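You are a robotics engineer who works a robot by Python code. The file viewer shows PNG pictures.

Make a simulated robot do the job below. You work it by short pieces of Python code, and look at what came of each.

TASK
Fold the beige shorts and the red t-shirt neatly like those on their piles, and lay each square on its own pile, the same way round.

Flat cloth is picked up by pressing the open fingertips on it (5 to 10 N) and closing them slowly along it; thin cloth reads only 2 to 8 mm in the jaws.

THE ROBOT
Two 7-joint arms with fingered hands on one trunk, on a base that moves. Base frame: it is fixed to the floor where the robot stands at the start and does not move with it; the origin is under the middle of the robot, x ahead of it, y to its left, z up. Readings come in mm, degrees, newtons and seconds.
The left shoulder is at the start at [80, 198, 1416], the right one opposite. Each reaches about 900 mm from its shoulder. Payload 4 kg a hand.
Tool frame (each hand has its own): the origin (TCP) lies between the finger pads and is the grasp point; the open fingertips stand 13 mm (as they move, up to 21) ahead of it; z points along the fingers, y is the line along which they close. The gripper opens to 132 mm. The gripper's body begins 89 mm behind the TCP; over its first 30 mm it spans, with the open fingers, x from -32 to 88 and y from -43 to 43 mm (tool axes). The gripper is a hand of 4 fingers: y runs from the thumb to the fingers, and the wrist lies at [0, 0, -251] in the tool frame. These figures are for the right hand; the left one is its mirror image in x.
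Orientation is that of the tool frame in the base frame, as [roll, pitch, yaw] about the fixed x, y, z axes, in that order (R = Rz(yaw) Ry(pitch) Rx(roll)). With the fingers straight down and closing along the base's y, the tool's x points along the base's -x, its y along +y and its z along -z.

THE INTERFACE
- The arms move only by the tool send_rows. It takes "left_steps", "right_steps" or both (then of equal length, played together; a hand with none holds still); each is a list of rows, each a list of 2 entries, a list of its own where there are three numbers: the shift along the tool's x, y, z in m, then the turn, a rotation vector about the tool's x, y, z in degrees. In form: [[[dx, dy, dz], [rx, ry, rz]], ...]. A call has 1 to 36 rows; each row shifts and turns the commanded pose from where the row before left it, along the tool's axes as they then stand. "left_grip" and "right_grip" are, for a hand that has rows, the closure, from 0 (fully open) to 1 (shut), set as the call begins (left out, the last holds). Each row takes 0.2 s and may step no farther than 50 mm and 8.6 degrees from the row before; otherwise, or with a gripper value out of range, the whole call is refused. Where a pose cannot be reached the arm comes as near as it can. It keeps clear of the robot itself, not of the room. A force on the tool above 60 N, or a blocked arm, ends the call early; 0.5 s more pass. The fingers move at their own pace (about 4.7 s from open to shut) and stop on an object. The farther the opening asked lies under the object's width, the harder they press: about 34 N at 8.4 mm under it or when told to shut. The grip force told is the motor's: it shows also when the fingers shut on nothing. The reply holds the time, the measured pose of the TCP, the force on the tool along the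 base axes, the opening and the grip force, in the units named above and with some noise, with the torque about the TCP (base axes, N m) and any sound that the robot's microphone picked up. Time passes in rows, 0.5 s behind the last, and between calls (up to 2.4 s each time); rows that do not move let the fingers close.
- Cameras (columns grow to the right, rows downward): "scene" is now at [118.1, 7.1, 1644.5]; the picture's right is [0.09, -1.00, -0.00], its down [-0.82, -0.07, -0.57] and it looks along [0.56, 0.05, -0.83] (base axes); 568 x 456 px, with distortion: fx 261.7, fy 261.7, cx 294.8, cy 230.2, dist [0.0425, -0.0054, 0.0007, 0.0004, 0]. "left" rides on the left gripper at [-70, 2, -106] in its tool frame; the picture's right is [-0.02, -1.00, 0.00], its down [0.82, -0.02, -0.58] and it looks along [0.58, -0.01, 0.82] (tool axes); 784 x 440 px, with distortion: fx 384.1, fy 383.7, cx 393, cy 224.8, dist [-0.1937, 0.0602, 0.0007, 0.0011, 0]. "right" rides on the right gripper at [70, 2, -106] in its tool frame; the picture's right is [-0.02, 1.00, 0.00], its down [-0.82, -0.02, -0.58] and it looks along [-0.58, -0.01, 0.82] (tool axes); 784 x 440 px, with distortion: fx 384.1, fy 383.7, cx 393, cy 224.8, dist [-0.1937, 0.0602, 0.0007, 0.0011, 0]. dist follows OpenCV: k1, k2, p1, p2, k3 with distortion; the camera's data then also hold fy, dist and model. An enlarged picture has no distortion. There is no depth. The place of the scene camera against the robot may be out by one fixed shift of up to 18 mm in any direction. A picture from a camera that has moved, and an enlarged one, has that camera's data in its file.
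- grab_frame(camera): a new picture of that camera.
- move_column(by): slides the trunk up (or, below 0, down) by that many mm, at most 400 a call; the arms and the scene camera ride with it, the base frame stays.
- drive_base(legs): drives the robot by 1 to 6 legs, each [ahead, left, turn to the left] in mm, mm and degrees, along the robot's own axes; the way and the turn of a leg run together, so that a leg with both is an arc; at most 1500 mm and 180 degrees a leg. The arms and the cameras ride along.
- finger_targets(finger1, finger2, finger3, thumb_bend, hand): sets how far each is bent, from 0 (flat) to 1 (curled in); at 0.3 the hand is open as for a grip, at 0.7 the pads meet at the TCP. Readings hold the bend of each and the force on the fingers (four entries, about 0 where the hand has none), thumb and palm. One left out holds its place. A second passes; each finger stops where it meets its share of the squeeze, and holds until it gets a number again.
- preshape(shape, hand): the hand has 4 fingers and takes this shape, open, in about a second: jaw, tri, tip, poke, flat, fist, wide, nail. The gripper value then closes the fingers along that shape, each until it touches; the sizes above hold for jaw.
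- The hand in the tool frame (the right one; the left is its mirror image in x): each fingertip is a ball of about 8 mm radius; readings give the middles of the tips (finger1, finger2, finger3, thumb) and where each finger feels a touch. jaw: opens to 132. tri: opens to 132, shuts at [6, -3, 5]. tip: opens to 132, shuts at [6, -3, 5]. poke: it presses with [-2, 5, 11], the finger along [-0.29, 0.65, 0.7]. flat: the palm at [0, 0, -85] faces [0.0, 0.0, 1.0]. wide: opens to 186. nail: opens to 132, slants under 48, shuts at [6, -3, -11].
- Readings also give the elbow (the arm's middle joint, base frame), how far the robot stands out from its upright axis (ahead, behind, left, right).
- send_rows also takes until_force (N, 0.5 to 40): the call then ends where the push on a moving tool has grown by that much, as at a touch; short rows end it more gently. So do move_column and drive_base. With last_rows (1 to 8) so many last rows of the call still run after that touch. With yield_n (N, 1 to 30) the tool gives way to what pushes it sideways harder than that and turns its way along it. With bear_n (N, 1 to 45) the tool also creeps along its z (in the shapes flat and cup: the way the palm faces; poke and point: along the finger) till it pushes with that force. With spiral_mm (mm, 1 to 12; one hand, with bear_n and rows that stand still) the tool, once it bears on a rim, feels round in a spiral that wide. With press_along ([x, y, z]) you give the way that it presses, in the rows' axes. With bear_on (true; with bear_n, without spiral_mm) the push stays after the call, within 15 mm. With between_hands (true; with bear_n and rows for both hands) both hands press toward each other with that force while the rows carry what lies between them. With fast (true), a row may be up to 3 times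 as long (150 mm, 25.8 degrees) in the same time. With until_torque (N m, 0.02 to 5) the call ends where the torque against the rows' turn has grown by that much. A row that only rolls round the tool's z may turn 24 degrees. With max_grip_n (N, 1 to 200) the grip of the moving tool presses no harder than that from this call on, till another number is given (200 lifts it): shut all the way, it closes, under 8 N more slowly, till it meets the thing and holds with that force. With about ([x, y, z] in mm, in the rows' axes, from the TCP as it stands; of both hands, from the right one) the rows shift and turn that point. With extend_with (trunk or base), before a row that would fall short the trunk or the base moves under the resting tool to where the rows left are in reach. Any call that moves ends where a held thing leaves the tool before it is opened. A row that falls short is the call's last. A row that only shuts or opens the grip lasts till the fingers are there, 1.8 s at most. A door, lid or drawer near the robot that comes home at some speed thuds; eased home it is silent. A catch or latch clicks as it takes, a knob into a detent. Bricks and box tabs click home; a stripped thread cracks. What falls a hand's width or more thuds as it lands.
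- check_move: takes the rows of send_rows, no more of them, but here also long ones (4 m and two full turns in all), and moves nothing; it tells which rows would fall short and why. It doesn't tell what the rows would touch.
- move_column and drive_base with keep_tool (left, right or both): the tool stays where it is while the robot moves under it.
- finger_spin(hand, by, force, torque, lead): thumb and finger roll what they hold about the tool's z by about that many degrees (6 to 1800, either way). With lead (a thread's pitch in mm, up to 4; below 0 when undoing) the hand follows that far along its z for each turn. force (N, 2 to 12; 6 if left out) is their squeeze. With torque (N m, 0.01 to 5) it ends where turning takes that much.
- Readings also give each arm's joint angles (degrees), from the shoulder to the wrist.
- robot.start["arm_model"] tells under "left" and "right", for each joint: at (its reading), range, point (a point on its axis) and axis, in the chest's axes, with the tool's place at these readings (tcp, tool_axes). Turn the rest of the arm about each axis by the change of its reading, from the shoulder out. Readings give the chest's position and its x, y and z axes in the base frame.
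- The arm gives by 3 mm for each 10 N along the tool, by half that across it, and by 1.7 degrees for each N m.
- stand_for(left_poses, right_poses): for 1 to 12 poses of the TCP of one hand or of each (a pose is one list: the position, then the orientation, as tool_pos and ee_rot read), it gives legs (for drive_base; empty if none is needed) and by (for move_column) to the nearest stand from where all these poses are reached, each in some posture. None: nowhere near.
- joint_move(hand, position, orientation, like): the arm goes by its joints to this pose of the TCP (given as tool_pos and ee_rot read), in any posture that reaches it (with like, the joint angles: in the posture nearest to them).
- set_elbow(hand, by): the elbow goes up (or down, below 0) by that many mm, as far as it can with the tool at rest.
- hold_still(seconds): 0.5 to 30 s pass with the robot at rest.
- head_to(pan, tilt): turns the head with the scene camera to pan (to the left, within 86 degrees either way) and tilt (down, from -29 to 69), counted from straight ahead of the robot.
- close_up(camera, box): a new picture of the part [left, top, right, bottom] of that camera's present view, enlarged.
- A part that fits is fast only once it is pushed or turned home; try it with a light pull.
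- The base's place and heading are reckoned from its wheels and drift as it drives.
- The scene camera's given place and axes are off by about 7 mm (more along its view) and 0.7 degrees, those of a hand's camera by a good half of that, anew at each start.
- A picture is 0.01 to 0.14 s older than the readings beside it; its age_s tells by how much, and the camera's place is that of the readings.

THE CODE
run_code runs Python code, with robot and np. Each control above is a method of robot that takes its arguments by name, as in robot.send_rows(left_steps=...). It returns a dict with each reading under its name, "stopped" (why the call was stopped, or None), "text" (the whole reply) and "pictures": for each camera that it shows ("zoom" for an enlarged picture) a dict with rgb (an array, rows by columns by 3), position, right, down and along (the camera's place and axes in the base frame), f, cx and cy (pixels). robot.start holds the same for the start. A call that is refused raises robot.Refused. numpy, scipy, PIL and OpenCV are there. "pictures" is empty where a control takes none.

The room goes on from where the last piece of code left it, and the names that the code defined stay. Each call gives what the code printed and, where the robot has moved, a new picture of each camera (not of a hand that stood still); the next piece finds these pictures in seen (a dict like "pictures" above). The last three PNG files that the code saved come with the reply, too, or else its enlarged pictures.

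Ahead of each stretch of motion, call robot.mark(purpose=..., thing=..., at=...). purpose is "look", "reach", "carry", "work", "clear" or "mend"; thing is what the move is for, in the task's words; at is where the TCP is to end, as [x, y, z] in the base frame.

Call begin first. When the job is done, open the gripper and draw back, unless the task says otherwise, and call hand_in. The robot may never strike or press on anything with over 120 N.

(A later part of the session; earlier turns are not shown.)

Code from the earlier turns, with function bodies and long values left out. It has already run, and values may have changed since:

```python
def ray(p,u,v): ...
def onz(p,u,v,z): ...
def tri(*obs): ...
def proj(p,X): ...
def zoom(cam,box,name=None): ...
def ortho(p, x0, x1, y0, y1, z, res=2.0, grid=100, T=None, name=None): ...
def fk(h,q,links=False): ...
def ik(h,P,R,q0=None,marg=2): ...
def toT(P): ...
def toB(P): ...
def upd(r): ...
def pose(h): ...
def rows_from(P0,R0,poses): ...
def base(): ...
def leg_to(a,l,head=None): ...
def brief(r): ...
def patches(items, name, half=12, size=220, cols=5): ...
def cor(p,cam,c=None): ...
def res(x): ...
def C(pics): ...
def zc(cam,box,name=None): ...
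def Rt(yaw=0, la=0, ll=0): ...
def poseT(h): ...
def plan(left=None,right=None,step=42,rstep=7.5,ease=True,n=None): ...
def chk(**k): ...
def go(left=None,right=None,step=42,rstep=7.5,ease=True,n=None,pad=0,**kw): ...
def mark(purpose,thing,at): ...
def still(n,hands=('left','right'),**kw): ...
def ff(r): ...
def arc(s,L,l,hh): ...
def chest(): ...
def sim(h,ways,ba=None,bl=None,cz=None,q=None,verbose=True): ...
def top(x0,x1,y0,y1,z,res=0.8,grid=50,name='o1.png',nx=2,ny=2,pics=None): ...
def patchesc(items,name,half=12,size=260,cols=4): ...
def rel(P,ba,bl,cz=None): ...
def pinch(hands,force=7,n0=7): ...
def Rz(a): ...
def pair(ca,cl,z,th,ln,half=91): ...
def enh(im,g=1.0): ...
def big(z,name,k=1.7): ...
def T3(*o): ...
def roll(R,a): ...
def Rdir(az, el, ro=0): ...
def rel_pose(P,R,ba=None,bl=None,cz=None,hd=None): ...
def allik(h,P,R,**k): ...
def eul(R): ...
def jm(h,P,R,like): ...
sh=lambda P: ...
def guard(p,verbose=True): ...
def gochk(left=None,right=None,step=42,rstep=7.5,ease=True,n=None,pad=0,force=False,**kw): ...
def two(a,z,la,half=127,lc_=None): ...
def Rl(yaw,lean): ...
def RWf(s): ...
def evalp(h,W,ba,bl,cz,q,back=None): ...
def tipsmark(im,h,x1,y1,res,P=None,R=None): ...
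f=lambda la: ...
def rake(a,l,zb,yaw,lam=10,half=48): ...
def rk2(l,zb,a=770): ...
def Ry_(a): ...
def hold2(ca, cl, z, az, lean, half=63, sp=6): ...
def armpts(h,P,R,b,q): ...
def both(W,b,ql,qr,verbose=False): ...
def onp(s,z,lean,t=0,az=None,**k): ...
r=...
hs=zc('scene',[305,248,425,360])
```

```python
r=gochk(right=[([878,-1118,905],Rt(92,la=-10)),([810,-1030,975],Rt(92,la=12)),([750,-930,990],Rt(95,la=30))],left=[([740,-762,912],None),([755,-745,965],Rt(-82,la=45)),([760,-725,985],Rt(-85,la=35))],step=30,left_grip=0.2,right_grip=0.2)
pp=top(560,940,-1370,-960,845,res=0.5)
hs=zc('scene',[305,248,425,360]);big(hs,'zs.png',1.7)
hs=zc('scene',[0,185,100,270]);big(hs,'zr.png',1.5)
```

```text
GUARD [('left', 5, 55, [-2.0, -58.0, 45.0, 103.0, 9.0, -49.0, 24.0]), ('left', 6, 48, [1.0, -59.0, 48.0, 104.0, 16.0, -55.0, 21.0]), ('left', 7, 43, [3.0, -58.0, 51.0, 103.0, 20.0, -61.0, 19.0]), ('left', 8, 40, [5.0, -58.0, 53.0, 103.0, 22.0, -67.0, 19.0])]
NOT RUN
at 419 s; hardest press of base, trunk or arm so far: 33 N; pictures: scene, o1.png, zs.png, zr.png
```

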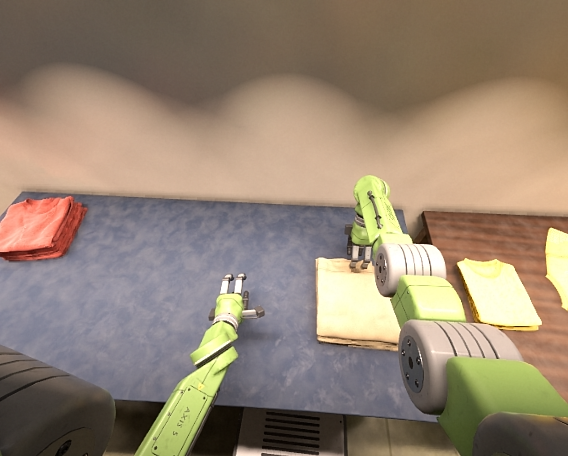

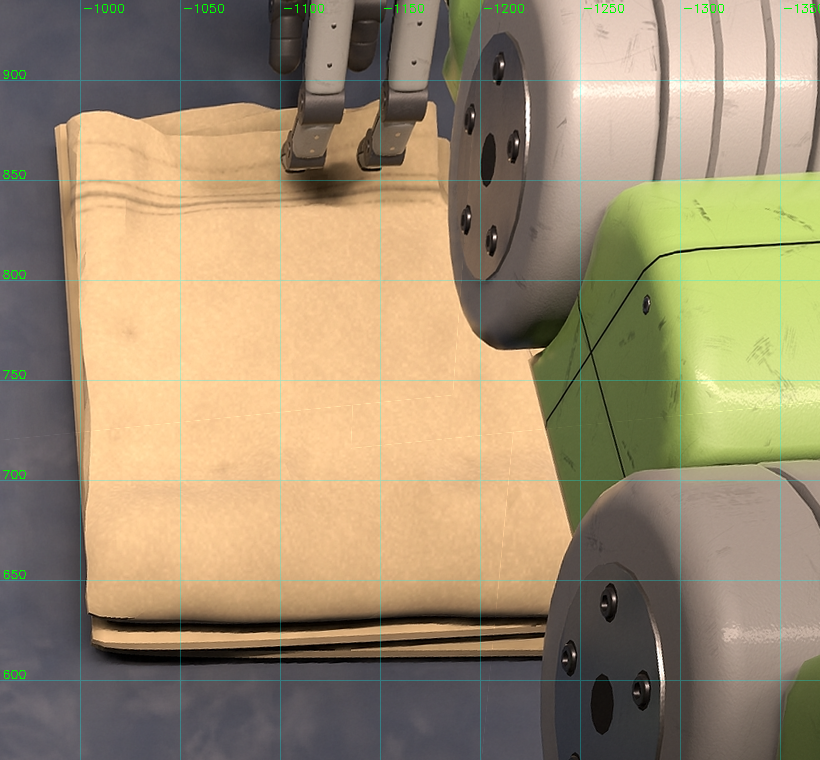

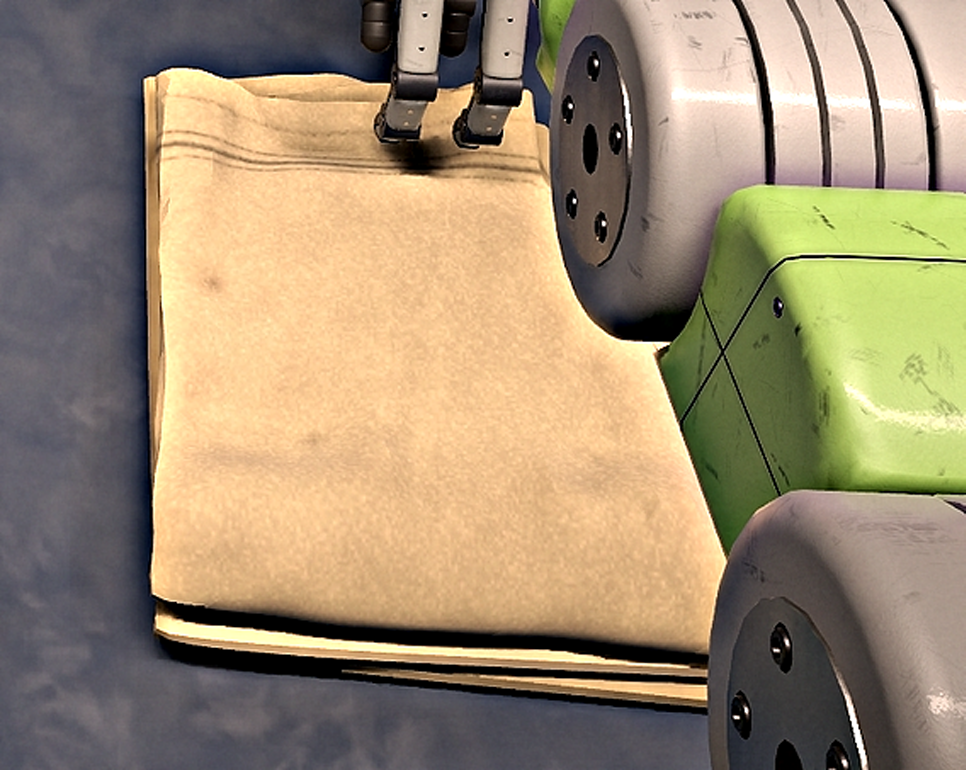

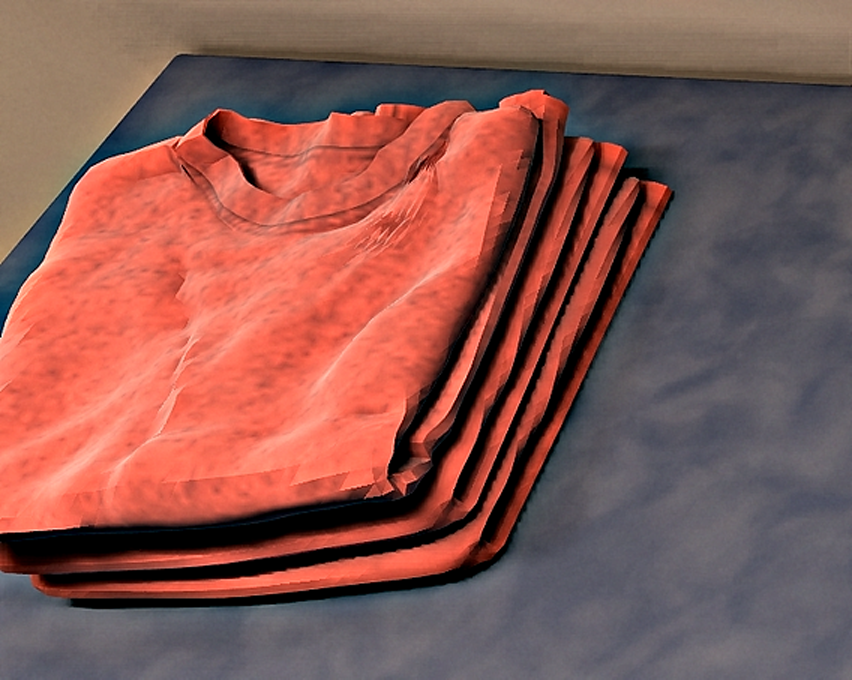

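```python
mark('clear','beige shorts',[750,-925,990])
r=gochk(right=[([878,-1118,905],Rt(92,la=-10)),([810,-1030,975],Rt(92,la=12)),([750,-925,990],Rt(95,la=30))],step=30,right_grip=0.2)
pp=top(560,940,-1370,-960,845,res=0.5)
hs=zc('scene',[305,248,425,360]);big(hs,'zs.png',1.7)
```

```text
t=422.0 stopped=None
left: T=[ 732.1 -762.2  899.4] rot=[124.5, 3.0, 122.1] F=[-3.0, -0.8, 0.2] w=40.8 gf=0.0 q=[-14.0, -54.4, 32.5, 98.8, -27.9, -31.9, 55.8]
right: T=[ 749.3 -925.1  989.7] rot=[-149.9, -2.4, -61.7] F=[0.8, -2.3, 0.6] w=102.7 gf=0.1 q=[-45.9, -33.2, 57.9, 85.5, 12.8, -107.3, -107.7]
base T=[ 328.9 -951.5] hd=24.7 chest z=1413.3
right joints allow a turn about the tool's z of: [280.0, -60.0]
hardest press of base, trunk or arm so far: 33 N
stops so far: 2
at 422 s; hardest press of base, trunk or arm so far: 33 N; pictures: scene, right, o1.png, zs.png
```

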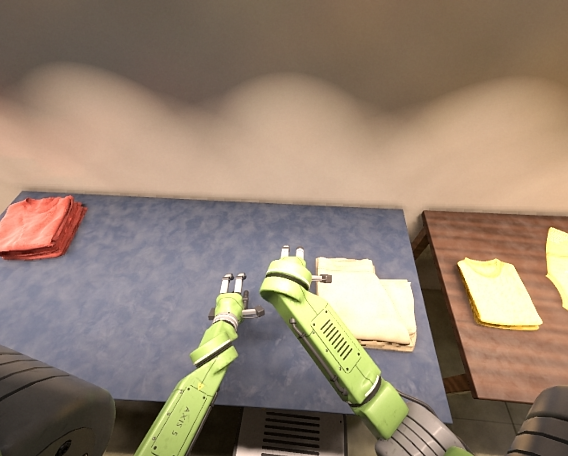

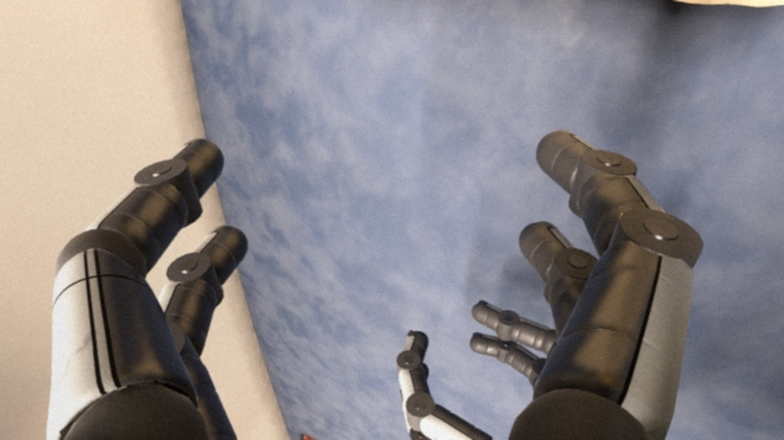

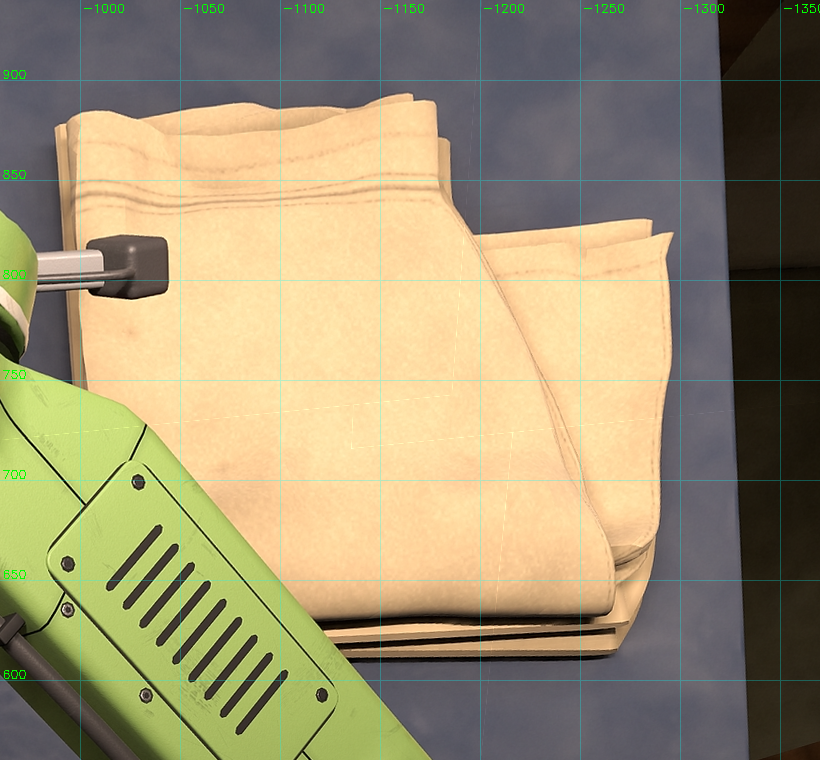

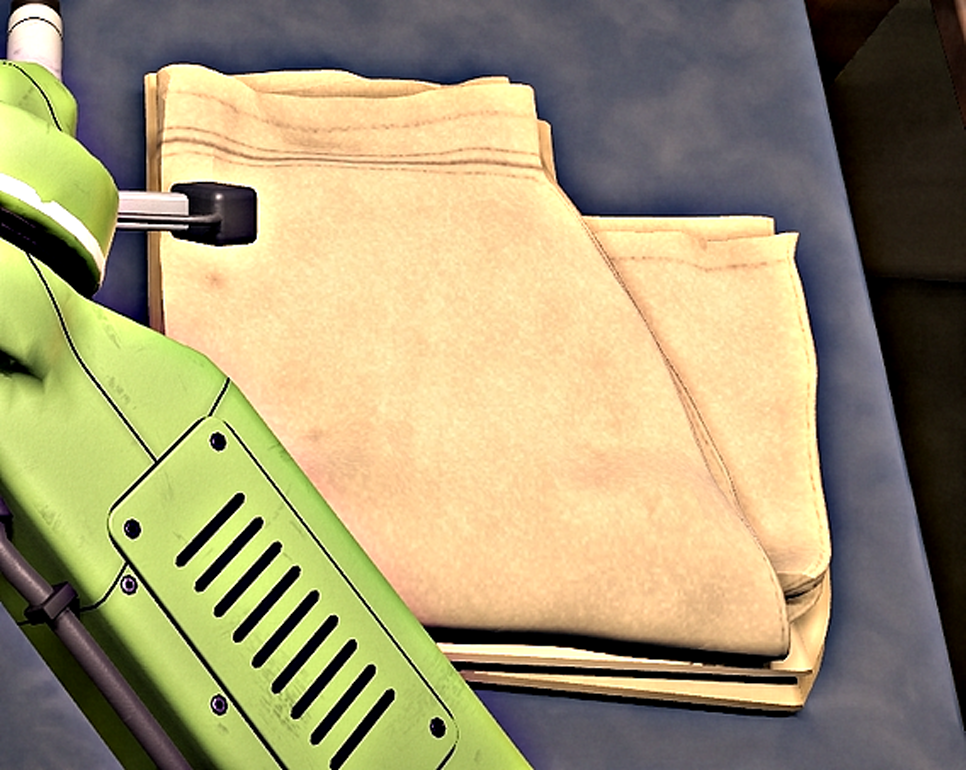

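Request:
hand_in()

```text
Handed in.
```

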